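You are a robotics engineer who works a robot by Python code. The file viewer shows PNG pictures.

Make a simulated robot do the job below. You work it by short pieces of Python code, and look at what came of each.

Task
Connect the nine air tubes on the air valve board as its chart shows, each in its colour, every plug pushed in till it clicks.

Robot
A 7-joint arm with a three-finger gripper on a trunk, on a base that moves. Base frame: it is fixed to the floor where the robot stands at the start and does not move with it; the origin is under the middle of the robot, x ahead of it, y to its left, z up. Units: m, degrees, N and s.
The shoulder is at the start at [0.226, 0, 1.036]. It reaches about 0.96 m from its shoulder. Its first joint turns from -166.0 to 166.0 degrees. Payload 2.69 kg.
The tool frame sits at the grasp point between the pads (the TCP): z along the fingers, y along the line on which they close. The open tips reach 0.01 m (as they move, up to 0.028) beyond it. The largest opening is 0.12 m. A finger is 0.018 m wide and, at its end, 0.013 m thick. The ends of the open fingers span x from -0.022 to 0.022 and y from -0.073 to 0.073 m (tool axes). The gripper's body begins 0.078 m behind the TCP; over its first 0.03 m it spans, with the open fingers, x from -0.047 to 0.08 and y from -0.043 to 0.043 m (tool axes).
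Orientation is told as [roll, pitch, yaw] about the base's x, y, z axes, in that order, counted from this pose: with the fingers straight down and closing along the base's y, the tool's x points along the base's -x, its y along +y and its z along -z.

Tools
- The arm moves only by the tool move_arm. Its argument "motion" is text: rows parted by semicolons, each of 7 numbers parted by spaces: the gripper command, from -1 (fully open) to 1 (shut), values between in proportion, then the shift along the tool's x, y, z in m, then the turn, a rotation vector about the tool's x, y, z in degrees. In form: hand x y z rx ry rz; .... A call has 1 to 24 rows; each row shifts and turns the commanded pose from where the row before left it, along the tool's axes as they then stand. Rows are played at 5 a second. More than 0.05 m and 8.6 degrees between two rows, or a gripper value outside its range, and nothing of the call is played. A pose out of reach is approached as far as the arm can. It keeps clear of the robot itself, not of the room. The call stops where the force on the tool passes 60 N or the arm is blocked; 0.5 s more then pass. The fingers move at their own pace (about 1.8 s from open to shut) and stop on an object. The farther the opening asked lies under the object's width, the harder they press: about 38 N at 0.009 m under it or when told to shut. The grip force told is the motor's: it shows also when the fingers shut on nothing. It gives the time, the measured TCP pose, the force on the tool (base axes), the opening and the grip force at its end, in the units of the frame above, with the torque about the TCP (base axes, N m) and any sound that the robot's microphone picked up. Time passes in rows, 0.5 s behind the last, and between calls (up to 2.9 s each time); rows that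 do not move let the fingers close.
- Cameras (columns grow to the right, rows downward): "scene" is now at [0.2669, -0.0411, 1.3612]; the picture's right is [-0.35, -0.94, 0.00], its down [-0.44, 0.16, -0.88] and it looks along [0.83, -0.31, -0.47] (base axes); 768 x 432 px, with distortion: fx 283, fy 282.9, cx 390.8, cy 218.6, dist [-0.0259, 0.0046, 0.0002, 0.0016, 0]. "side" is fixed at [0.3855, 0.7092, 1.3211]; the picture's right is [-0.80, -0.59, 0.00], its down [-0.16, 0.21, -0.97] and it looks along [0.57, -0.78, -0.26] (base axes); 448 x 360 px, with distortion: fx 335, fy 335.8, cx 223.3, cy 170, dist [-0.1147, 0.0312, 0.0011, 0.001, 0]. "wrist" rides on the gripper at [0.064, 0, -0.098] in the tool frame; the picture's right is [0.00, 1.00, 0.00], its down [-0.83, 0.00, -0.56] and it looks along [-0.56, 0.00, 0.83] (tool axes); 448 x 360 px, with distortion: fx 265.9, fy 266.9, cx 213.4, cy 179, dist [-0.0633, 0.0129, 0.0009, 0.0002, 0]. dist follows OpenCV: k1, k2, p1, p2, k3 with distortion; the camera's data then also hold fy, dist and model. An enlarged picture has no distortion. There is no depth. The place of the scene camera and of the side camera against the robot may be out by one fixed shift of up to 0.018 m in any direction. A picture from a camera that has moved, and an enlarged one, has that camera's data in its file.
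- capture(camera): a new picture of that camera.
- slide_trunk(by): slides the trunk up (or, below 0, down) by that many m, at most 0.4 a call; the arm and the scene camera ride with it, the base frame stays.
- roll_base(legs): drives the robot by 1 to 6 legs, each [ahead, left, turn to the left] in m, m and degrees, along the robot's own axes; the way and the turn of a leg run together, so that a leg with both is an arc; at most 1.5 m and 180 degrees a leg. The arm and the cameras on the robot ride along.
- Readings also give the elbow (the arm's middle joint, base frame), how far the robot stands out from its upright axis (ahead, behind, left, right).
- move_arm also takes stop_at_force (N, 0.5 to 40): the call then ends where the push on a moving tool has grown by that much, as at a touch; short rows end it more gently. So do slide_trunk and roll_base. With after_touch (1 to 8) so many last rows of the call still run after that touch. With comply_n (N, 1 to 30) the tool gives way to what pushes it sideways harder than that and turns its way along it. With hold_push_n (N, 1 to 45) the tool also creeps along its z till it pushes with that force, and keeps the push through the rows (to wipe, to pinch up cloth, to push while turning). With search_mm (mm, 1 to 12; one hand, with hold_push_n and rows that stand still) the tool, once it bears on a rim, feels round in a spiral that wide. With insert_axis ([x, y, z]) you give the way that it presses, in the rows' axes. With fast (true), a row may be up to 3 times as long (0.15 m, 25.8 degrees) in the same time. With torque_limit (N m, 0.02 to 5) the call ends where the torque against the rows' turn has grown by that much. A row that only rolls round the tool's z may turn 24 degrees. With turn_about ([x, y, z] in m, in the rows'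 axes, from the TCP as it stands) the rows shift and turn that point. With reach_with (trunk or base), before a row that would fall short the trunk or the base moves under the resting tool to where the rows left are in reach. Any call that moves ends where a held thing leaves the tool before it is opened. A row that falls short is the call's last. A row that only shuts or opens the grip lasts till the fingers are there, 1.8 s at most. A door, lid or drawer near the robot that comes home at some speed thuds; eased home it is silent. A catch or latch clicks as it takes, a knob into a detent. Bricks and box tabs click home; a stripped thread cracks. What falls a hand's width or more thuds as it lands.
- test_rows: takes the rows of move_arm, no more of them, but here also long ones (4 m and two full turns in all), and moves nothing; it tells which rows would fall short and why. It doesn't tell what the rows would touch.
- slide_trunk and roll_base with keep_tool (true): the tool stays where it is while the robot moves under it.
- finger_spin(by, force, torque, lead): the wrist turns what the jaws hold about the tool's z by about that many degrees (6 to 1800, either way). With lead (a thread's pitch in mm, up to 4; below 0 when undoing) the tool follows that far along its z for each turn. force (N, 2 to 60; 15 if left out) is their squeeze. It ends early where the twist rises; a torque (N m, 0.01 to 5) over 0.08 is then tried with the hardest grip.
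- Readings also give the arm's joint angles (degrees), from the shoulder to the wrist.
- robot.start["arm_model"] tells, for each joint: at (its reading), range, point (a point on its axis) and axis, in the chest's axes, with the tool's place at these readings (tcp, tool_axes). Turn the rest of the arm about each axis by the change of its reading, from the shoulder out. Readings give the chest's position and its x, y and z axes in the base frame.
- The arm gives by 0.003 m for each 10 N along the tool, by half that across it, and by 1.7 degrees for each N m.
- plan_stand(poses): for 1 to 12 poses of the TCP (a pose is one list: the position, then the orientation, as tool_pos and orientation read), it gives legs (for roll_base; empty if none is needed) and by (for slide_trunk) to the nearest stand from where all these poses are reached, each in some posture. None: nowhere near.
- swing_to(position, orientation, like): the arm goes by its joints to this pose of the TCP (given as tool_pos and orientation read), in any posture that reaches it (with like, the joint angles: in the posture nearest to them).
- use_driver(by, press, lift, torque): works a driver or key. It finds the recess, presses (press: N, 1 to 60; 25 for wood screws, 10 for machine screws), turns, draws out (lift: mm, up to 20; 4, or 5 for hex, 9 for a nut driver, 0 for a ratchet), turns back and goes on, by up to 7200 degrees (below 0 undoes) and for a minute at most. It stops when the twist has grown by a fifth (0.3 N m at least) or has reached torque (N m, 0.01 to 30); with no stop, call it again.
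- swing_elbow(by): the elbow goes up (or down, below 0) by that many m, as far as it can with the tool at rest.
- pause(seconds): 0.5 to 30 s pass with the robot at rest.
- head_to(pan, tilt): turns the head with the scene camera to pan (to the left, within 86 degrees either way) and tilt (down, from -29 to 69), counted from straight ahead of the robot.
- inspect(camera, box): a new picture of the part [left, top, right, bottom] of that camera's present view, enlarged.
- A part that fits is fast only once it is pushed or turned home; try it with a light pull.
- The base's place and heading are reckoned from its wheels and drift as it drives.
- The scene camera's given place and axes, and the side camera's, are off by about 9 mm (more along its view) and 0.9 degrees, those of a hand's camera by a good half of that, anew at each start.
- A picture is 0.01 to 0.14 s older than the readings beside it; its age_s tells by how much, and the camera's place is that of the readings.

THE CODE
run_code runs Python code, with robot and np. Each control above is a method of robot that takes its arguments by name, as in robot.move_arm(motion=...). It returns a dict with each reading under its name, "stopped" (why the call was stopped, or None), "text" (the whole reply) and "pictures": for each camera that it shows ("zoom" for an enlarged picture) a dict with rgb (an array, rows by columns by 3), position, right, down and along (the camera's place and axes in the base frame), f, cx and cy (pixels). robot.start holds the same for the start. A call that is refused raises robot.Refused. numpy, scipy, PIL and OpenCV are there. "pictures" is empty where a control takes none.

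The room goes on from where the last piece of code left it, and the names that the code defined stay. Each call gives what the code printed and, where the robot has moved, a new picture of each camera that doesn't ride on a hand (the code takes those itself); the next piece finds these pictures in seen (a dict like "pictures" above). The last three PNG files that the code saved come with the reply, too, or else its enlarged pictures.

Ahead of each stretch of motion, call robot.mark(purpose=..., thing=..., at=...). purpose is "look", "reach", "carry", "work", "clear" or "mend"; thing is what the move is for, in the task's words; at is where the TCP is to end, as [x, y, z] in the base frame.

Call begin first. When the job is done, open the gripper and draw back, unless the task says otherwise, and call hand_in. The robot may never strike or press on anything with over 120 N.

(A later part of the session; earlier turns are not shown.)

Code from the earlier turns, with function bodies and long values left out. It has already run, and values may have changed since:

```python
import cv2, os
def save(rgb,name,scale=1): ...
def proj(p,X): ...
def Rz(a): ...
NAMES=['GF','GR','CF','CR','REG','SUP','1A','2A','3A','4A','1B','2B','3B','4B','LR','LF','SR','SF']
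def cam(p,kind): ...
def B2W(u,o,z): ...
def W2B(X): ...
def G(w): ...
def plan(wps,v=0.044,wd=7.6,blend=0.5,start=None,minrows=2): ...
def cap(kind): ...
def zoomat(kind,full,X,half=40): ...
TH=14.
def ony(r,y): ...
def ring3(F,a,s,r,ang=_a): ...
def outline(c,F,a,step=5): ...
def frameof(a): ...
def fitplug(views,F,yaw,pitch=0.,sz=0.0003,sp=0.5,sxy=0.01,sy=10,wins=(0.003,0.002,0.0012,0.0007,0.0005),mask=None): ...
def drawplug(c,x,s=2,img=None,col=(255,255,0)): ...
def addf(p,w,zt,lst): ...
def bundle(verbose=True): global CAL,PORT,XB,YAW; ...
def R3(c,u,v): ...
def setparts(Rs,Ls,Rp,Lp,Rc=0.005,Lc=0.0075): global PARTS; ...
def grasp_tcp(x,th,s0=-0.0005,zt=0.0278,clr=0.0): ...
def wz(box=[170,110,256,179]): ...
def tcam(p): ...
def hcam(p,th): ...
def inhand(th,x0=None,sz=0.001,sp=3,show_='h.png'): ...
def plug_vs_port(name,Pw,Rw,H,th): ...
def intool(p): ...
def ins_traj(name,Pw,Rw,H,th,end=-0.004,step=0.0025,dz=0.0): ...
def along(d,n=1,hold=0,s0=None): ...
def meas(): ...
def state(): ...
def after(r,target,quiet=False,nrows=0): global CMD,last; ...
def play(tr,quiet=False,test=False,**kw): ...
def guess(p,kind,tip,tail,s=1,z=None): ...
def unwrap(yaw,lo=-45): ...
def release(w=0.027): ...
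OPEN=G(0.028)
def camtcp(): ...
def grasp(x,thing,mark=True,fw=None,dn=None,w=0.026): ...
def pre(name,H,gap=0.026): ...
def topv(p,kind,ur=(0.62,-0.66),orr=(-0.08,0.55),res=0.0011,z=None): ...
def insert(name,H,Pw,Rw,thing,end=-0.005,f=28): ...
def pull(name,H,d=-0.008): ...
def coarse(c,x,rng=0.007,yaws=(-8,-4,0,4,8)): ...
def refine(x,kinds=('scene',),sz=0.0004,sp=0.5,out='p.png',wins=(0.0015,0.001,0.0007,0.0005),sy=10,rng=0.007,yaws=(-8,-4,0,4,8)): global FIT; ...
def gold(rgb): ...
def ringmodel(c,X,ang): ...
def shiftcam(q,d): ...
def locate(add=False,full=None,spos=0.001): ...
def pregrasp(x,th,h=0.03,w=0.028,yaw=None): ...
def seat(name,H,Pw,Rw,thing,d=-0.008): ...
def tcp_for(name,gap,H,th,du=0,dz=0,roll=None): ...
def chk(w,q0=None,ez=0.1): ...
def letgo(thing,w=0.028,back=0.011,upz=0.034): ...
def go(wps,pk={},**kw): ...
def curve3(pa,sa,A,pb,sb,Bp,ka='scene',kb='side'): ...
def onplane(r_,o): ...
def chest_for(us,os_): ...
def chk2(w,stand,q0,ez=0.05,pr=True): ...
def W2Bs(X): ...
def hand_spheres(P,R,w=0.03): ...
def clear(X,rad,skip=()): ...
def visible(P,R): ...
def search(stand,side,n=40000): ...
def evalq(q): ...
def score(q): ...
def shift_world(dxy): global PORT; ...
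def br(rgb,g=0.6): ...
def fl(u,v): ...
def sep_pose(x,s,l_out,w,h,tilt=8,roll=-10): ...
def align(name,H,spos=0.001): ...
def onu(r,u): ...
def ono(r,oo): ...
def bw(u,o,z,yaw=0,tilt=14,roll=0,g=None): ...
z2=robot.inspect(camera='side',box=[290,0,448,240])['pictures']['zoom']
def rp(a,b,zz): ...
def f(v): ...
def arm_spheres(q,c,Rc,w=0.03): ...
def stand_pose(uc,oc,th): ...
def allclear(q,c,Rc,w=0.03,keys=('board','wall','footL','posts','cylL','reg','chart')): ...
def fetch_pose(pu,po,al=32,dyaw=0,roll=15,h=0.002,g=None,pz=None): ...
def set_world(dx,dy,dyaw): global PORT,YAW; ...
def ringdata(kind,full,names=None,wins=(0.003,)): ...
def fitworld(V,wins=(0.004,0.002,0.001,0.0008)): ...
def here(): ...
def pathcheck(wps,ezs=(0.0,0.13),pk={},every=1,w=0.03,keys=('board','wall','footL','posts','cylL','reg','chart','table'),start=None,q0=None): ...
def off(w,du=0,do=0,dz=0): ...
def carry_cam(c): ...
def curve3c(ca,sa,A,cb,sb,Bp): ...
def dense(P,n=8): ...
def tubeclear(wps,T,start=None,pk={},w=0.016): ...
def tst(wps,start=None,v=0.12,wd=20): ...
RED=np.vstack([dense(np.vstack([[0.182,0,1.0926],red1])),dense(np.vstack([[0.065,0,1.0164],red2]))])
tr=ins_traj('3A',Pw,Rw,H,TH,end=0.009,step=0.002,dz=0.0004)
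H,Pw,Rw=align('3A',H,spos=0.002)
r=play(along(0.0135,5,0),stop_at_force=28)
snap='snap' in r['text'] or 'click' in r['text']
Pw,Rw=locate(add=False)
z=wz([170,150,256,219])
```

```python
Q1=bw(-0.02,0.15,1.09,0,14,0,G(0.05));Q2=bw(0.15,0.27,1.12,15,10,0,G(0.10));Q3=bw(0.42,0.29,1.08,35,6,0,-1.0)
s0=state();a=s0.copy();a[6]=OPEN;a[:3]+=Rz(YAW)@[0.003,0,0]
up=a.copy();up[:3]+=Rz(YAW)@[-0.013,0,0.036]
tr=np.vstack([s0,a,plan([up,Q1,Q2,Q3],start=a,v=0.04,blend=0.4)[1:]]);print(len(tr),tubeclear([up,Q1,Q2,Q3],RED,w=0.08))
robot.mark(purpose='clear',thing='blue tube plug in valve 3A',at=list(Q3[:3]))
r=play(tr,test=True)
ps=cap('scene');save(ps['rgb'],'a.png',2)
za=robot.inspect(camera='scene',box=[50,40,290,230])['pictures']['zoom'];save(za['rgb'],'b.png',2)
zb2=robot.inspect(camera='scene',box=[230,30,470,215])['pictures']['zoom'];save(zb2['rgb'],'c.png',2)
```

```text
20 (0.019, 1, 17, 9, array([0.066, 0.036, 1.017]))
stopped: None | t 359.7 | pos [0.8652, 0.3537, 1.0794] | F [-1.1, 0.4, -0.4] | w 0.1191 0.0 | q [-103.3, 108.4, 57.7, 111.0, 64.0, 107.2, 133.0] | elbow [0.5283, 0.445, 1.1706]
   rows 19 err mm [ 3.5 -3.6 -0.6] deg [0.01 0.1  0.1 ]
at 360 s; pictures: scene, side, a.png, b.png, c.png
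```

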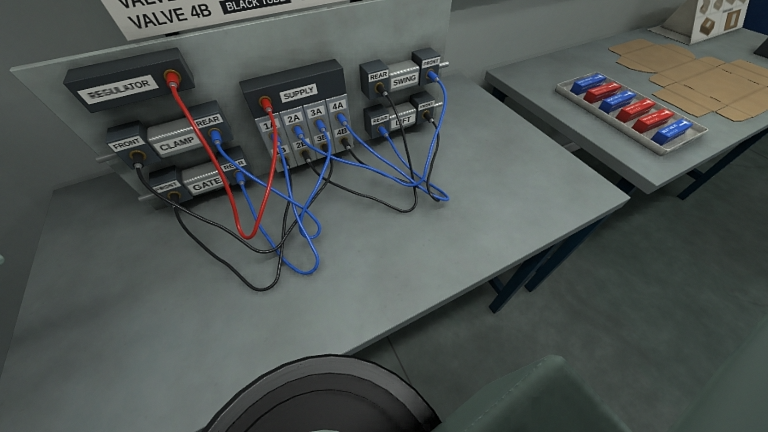

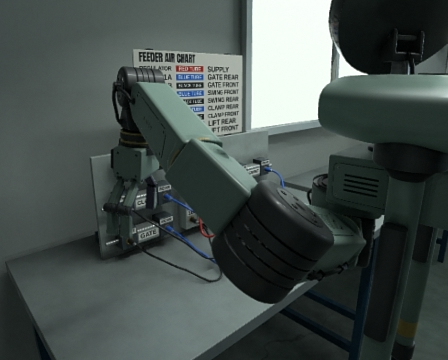

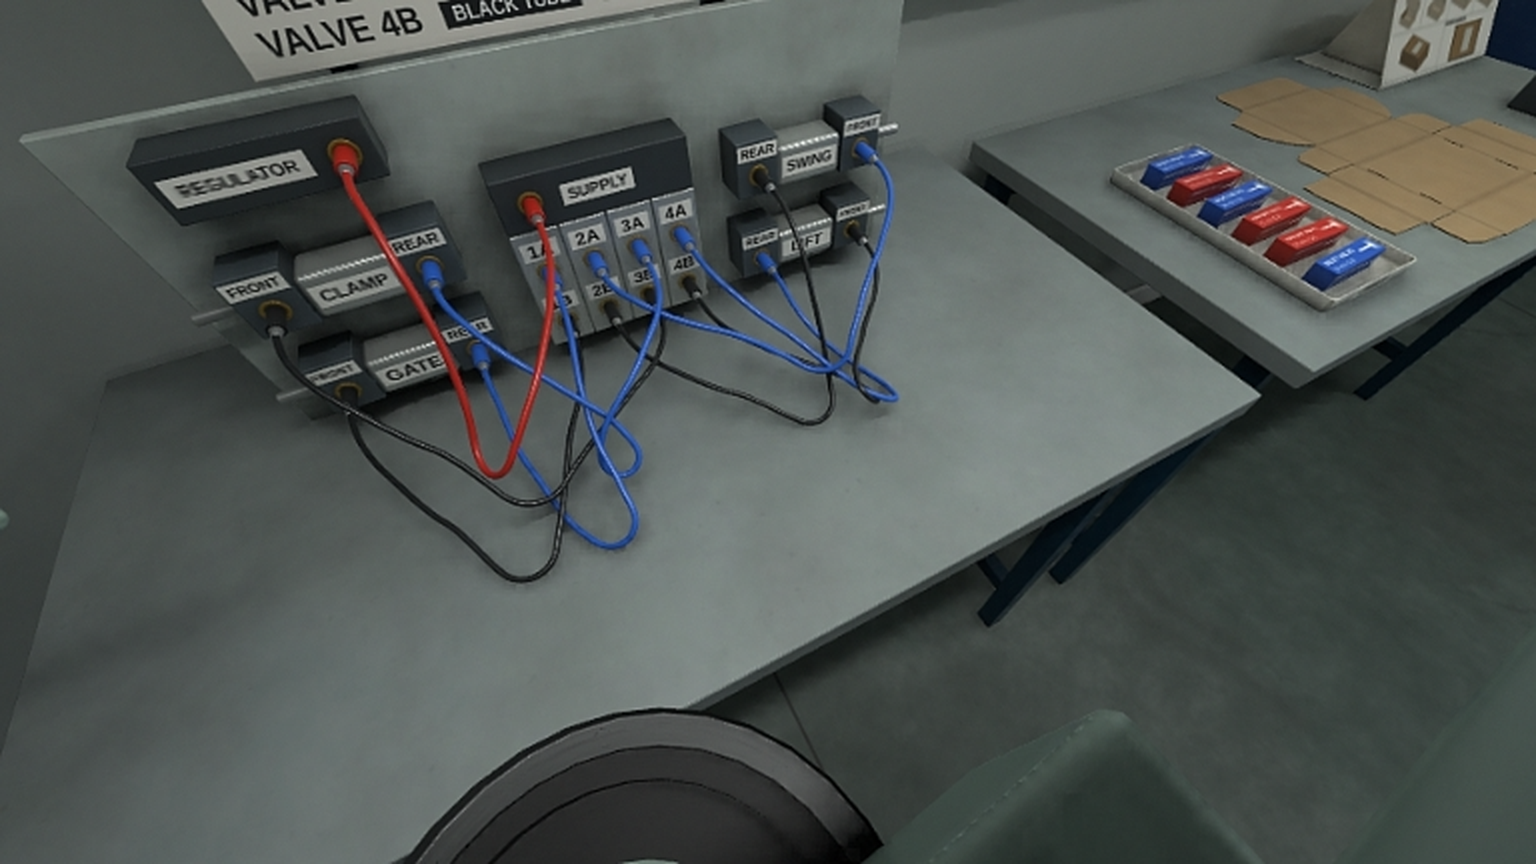

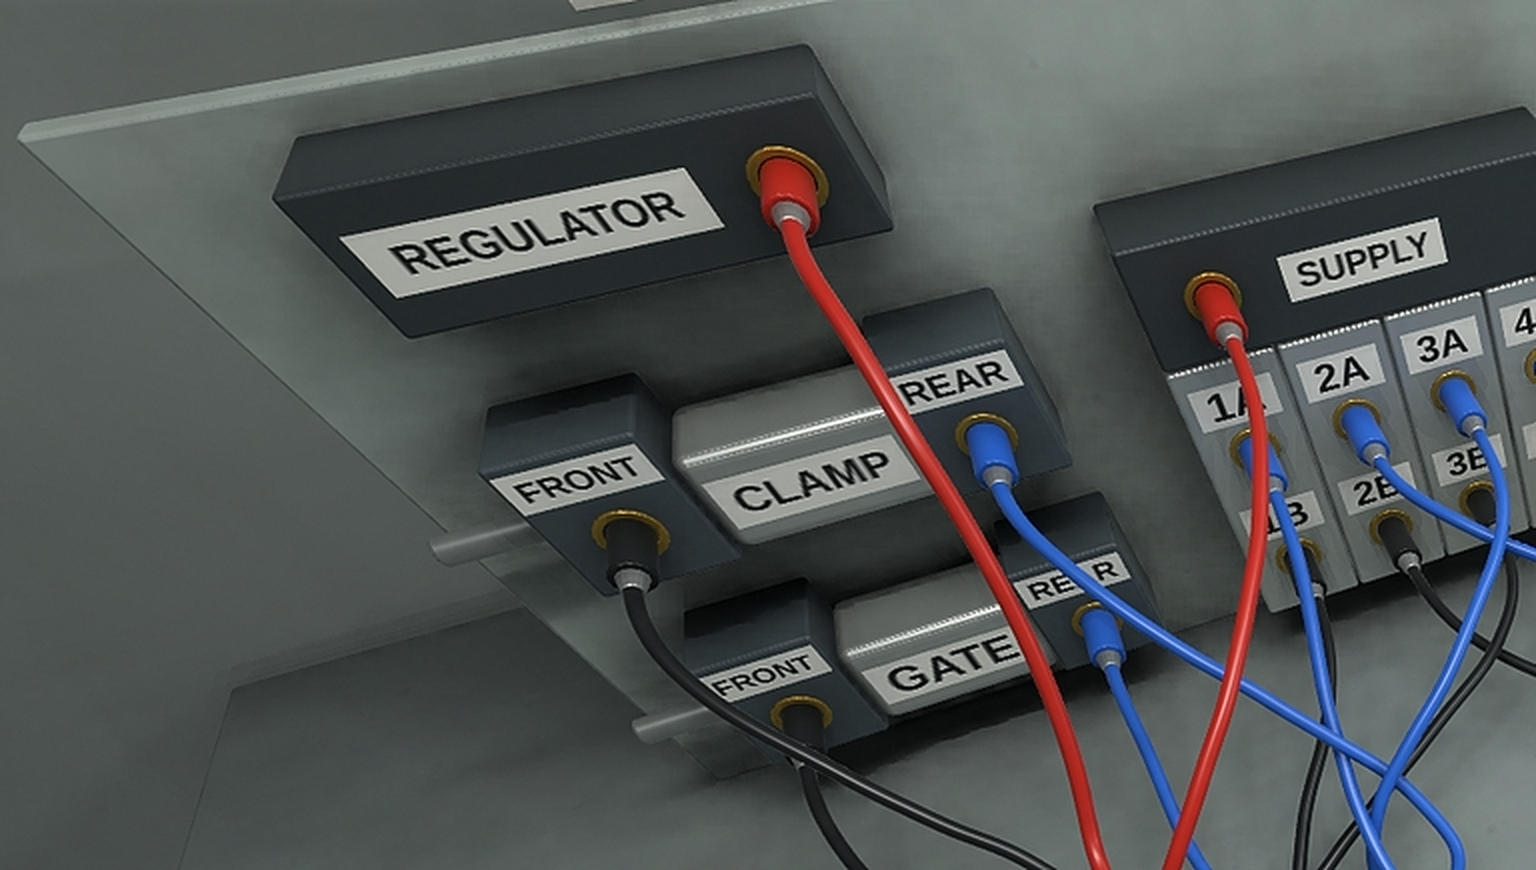

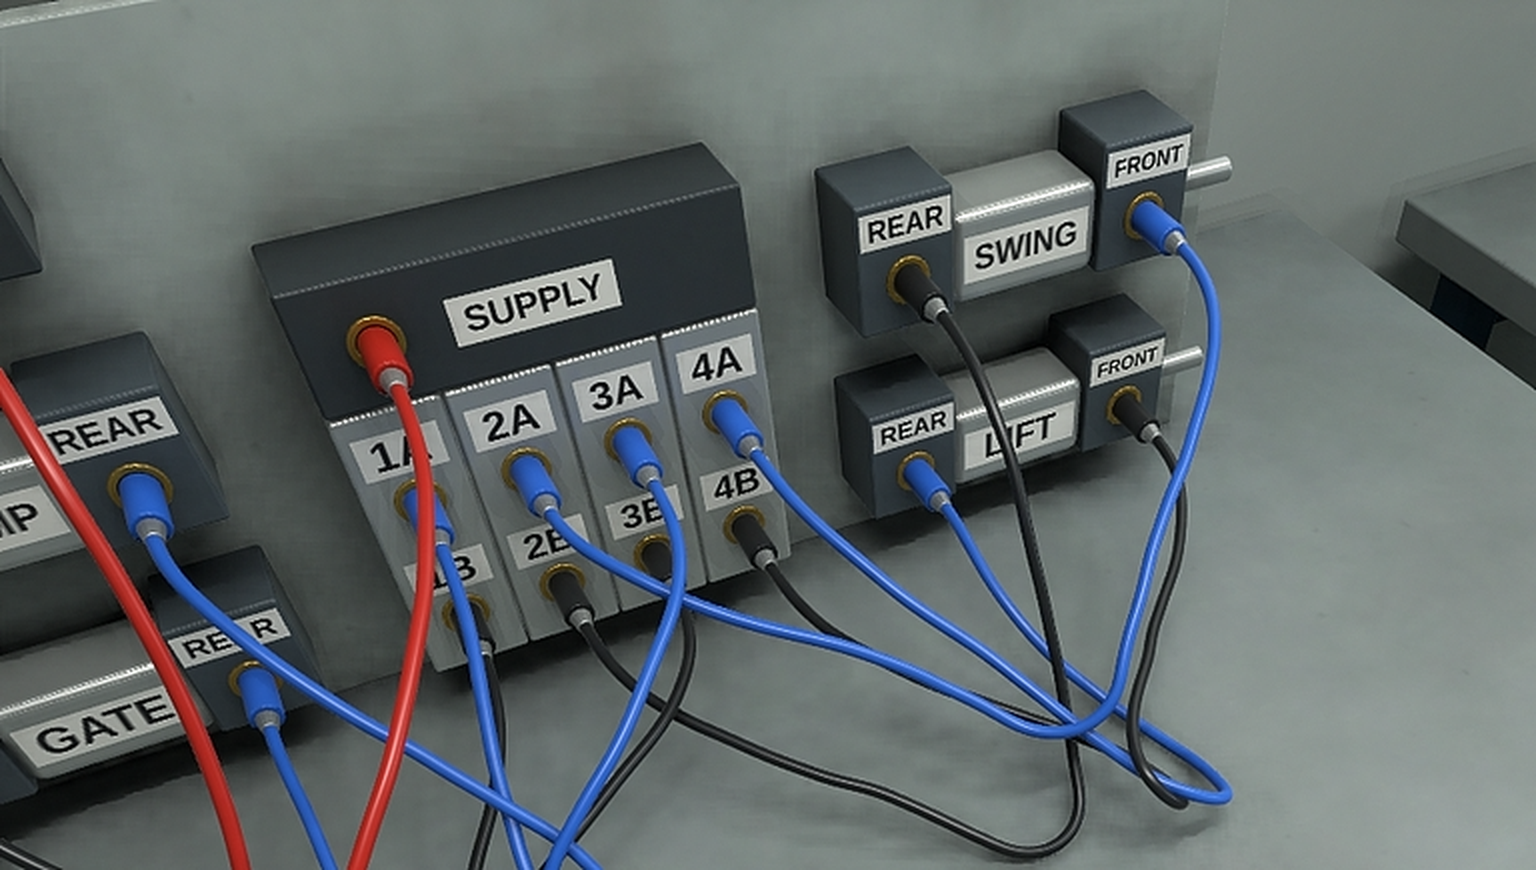

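```python
full=cap('scene');c0=cam(full,'scene');tiles=[]
for n in NAMES:
    X=B2W(*(W2B(PORT[n])+[0,0.014,0]))
    z=cam(zoomat('scene',full,X,half=64),'scene');dep=(X-z['position'])@z['along'];pxm=z['f']/dep
    a=np.linspace(0,2*np.pi,28,endpoint=False);b=W2B(PORT[n])
    rear=np.array([B2W(b[0]+0.0075*np.cos(t),0.028,b[2]-0.0011+0.0075*np.sin(t)) for t in a])
    rear=np.array([B2W(b[0]+0.0075*np.cos(t),0.028,b[2]+0.0011+0.0075*np.sin(t)) for t in a])
    uv=proj(z,X)[0];h=0.026*pxm;s=250/(2*h)
    M=np.array([[s,0,125-s*uv[0]],[0,s,125-s*uv[1]]])
    im=cv2.warpAffine(np.clip(z['rgb']*1.35,0,255).astype(np.uint8),M,(250,250),flags=cv2.INTER_CUBIC)
    for p in proj(z,rear): cv2.circle(im,tuple(int(round(v)) for v in M@[p[0],p[1],1]),1,(255,255,0),-1)
    cv2.putText(im,n,(4,20),cv2.FONT_HERSHEY_SIMPLEX,0.7,(0,255,0),2);tiles.append(im)
save(np.vstack([np.hstack(tiles[i:i+6]) for i in (0,6,12)]),'a.png')
zc_=robot.inspect(camera='side',box=[125,40,255,150])['pictures']['zoom'];save(zc_['rgb'],'b.png',1.6)
save(za0['rgb'] if 'za0' in globals() else z2['rgb'],'c.png',1.6)
```

```text
at 360 s; pictures: a.png, b.png, c.png
```

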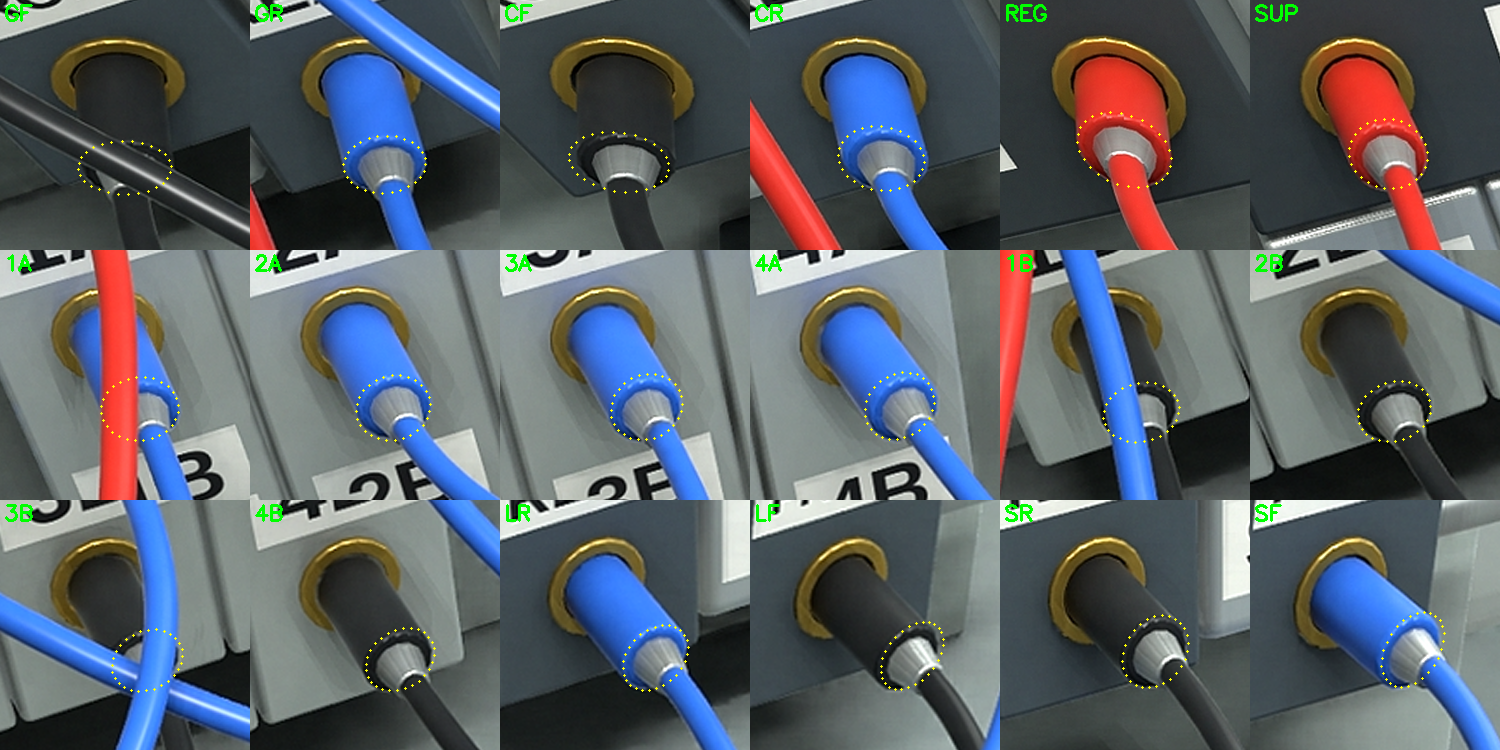

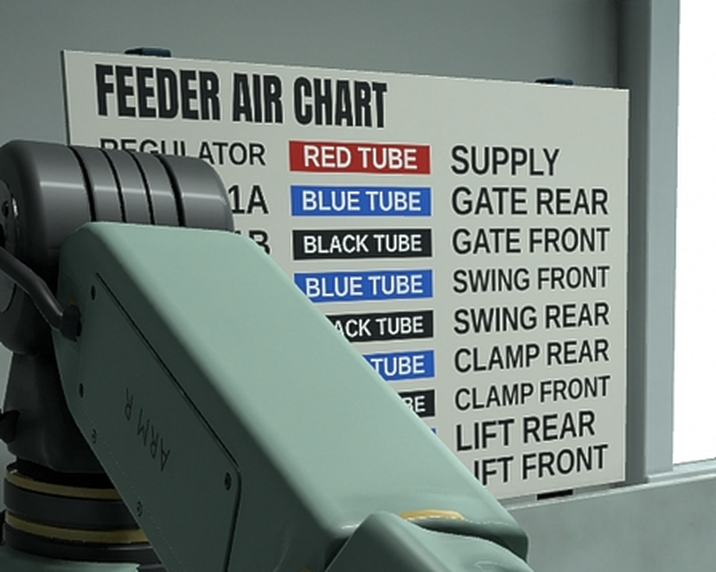

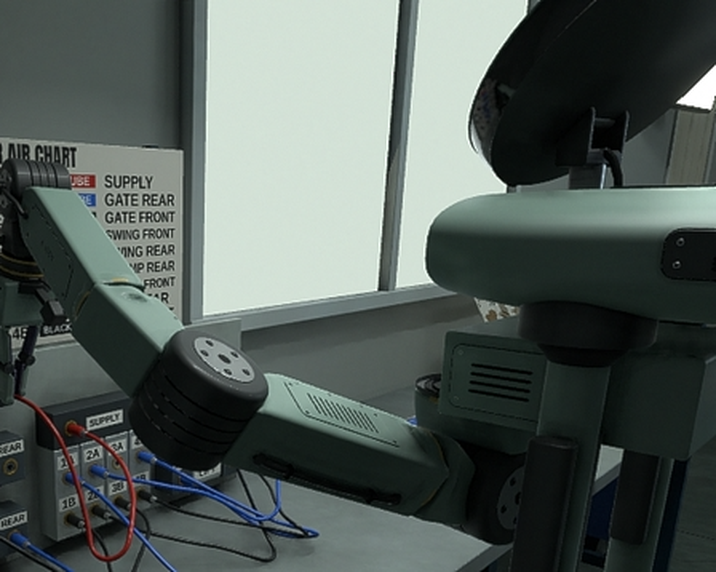

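Request:
hand_in()

```text
Handed in.
```

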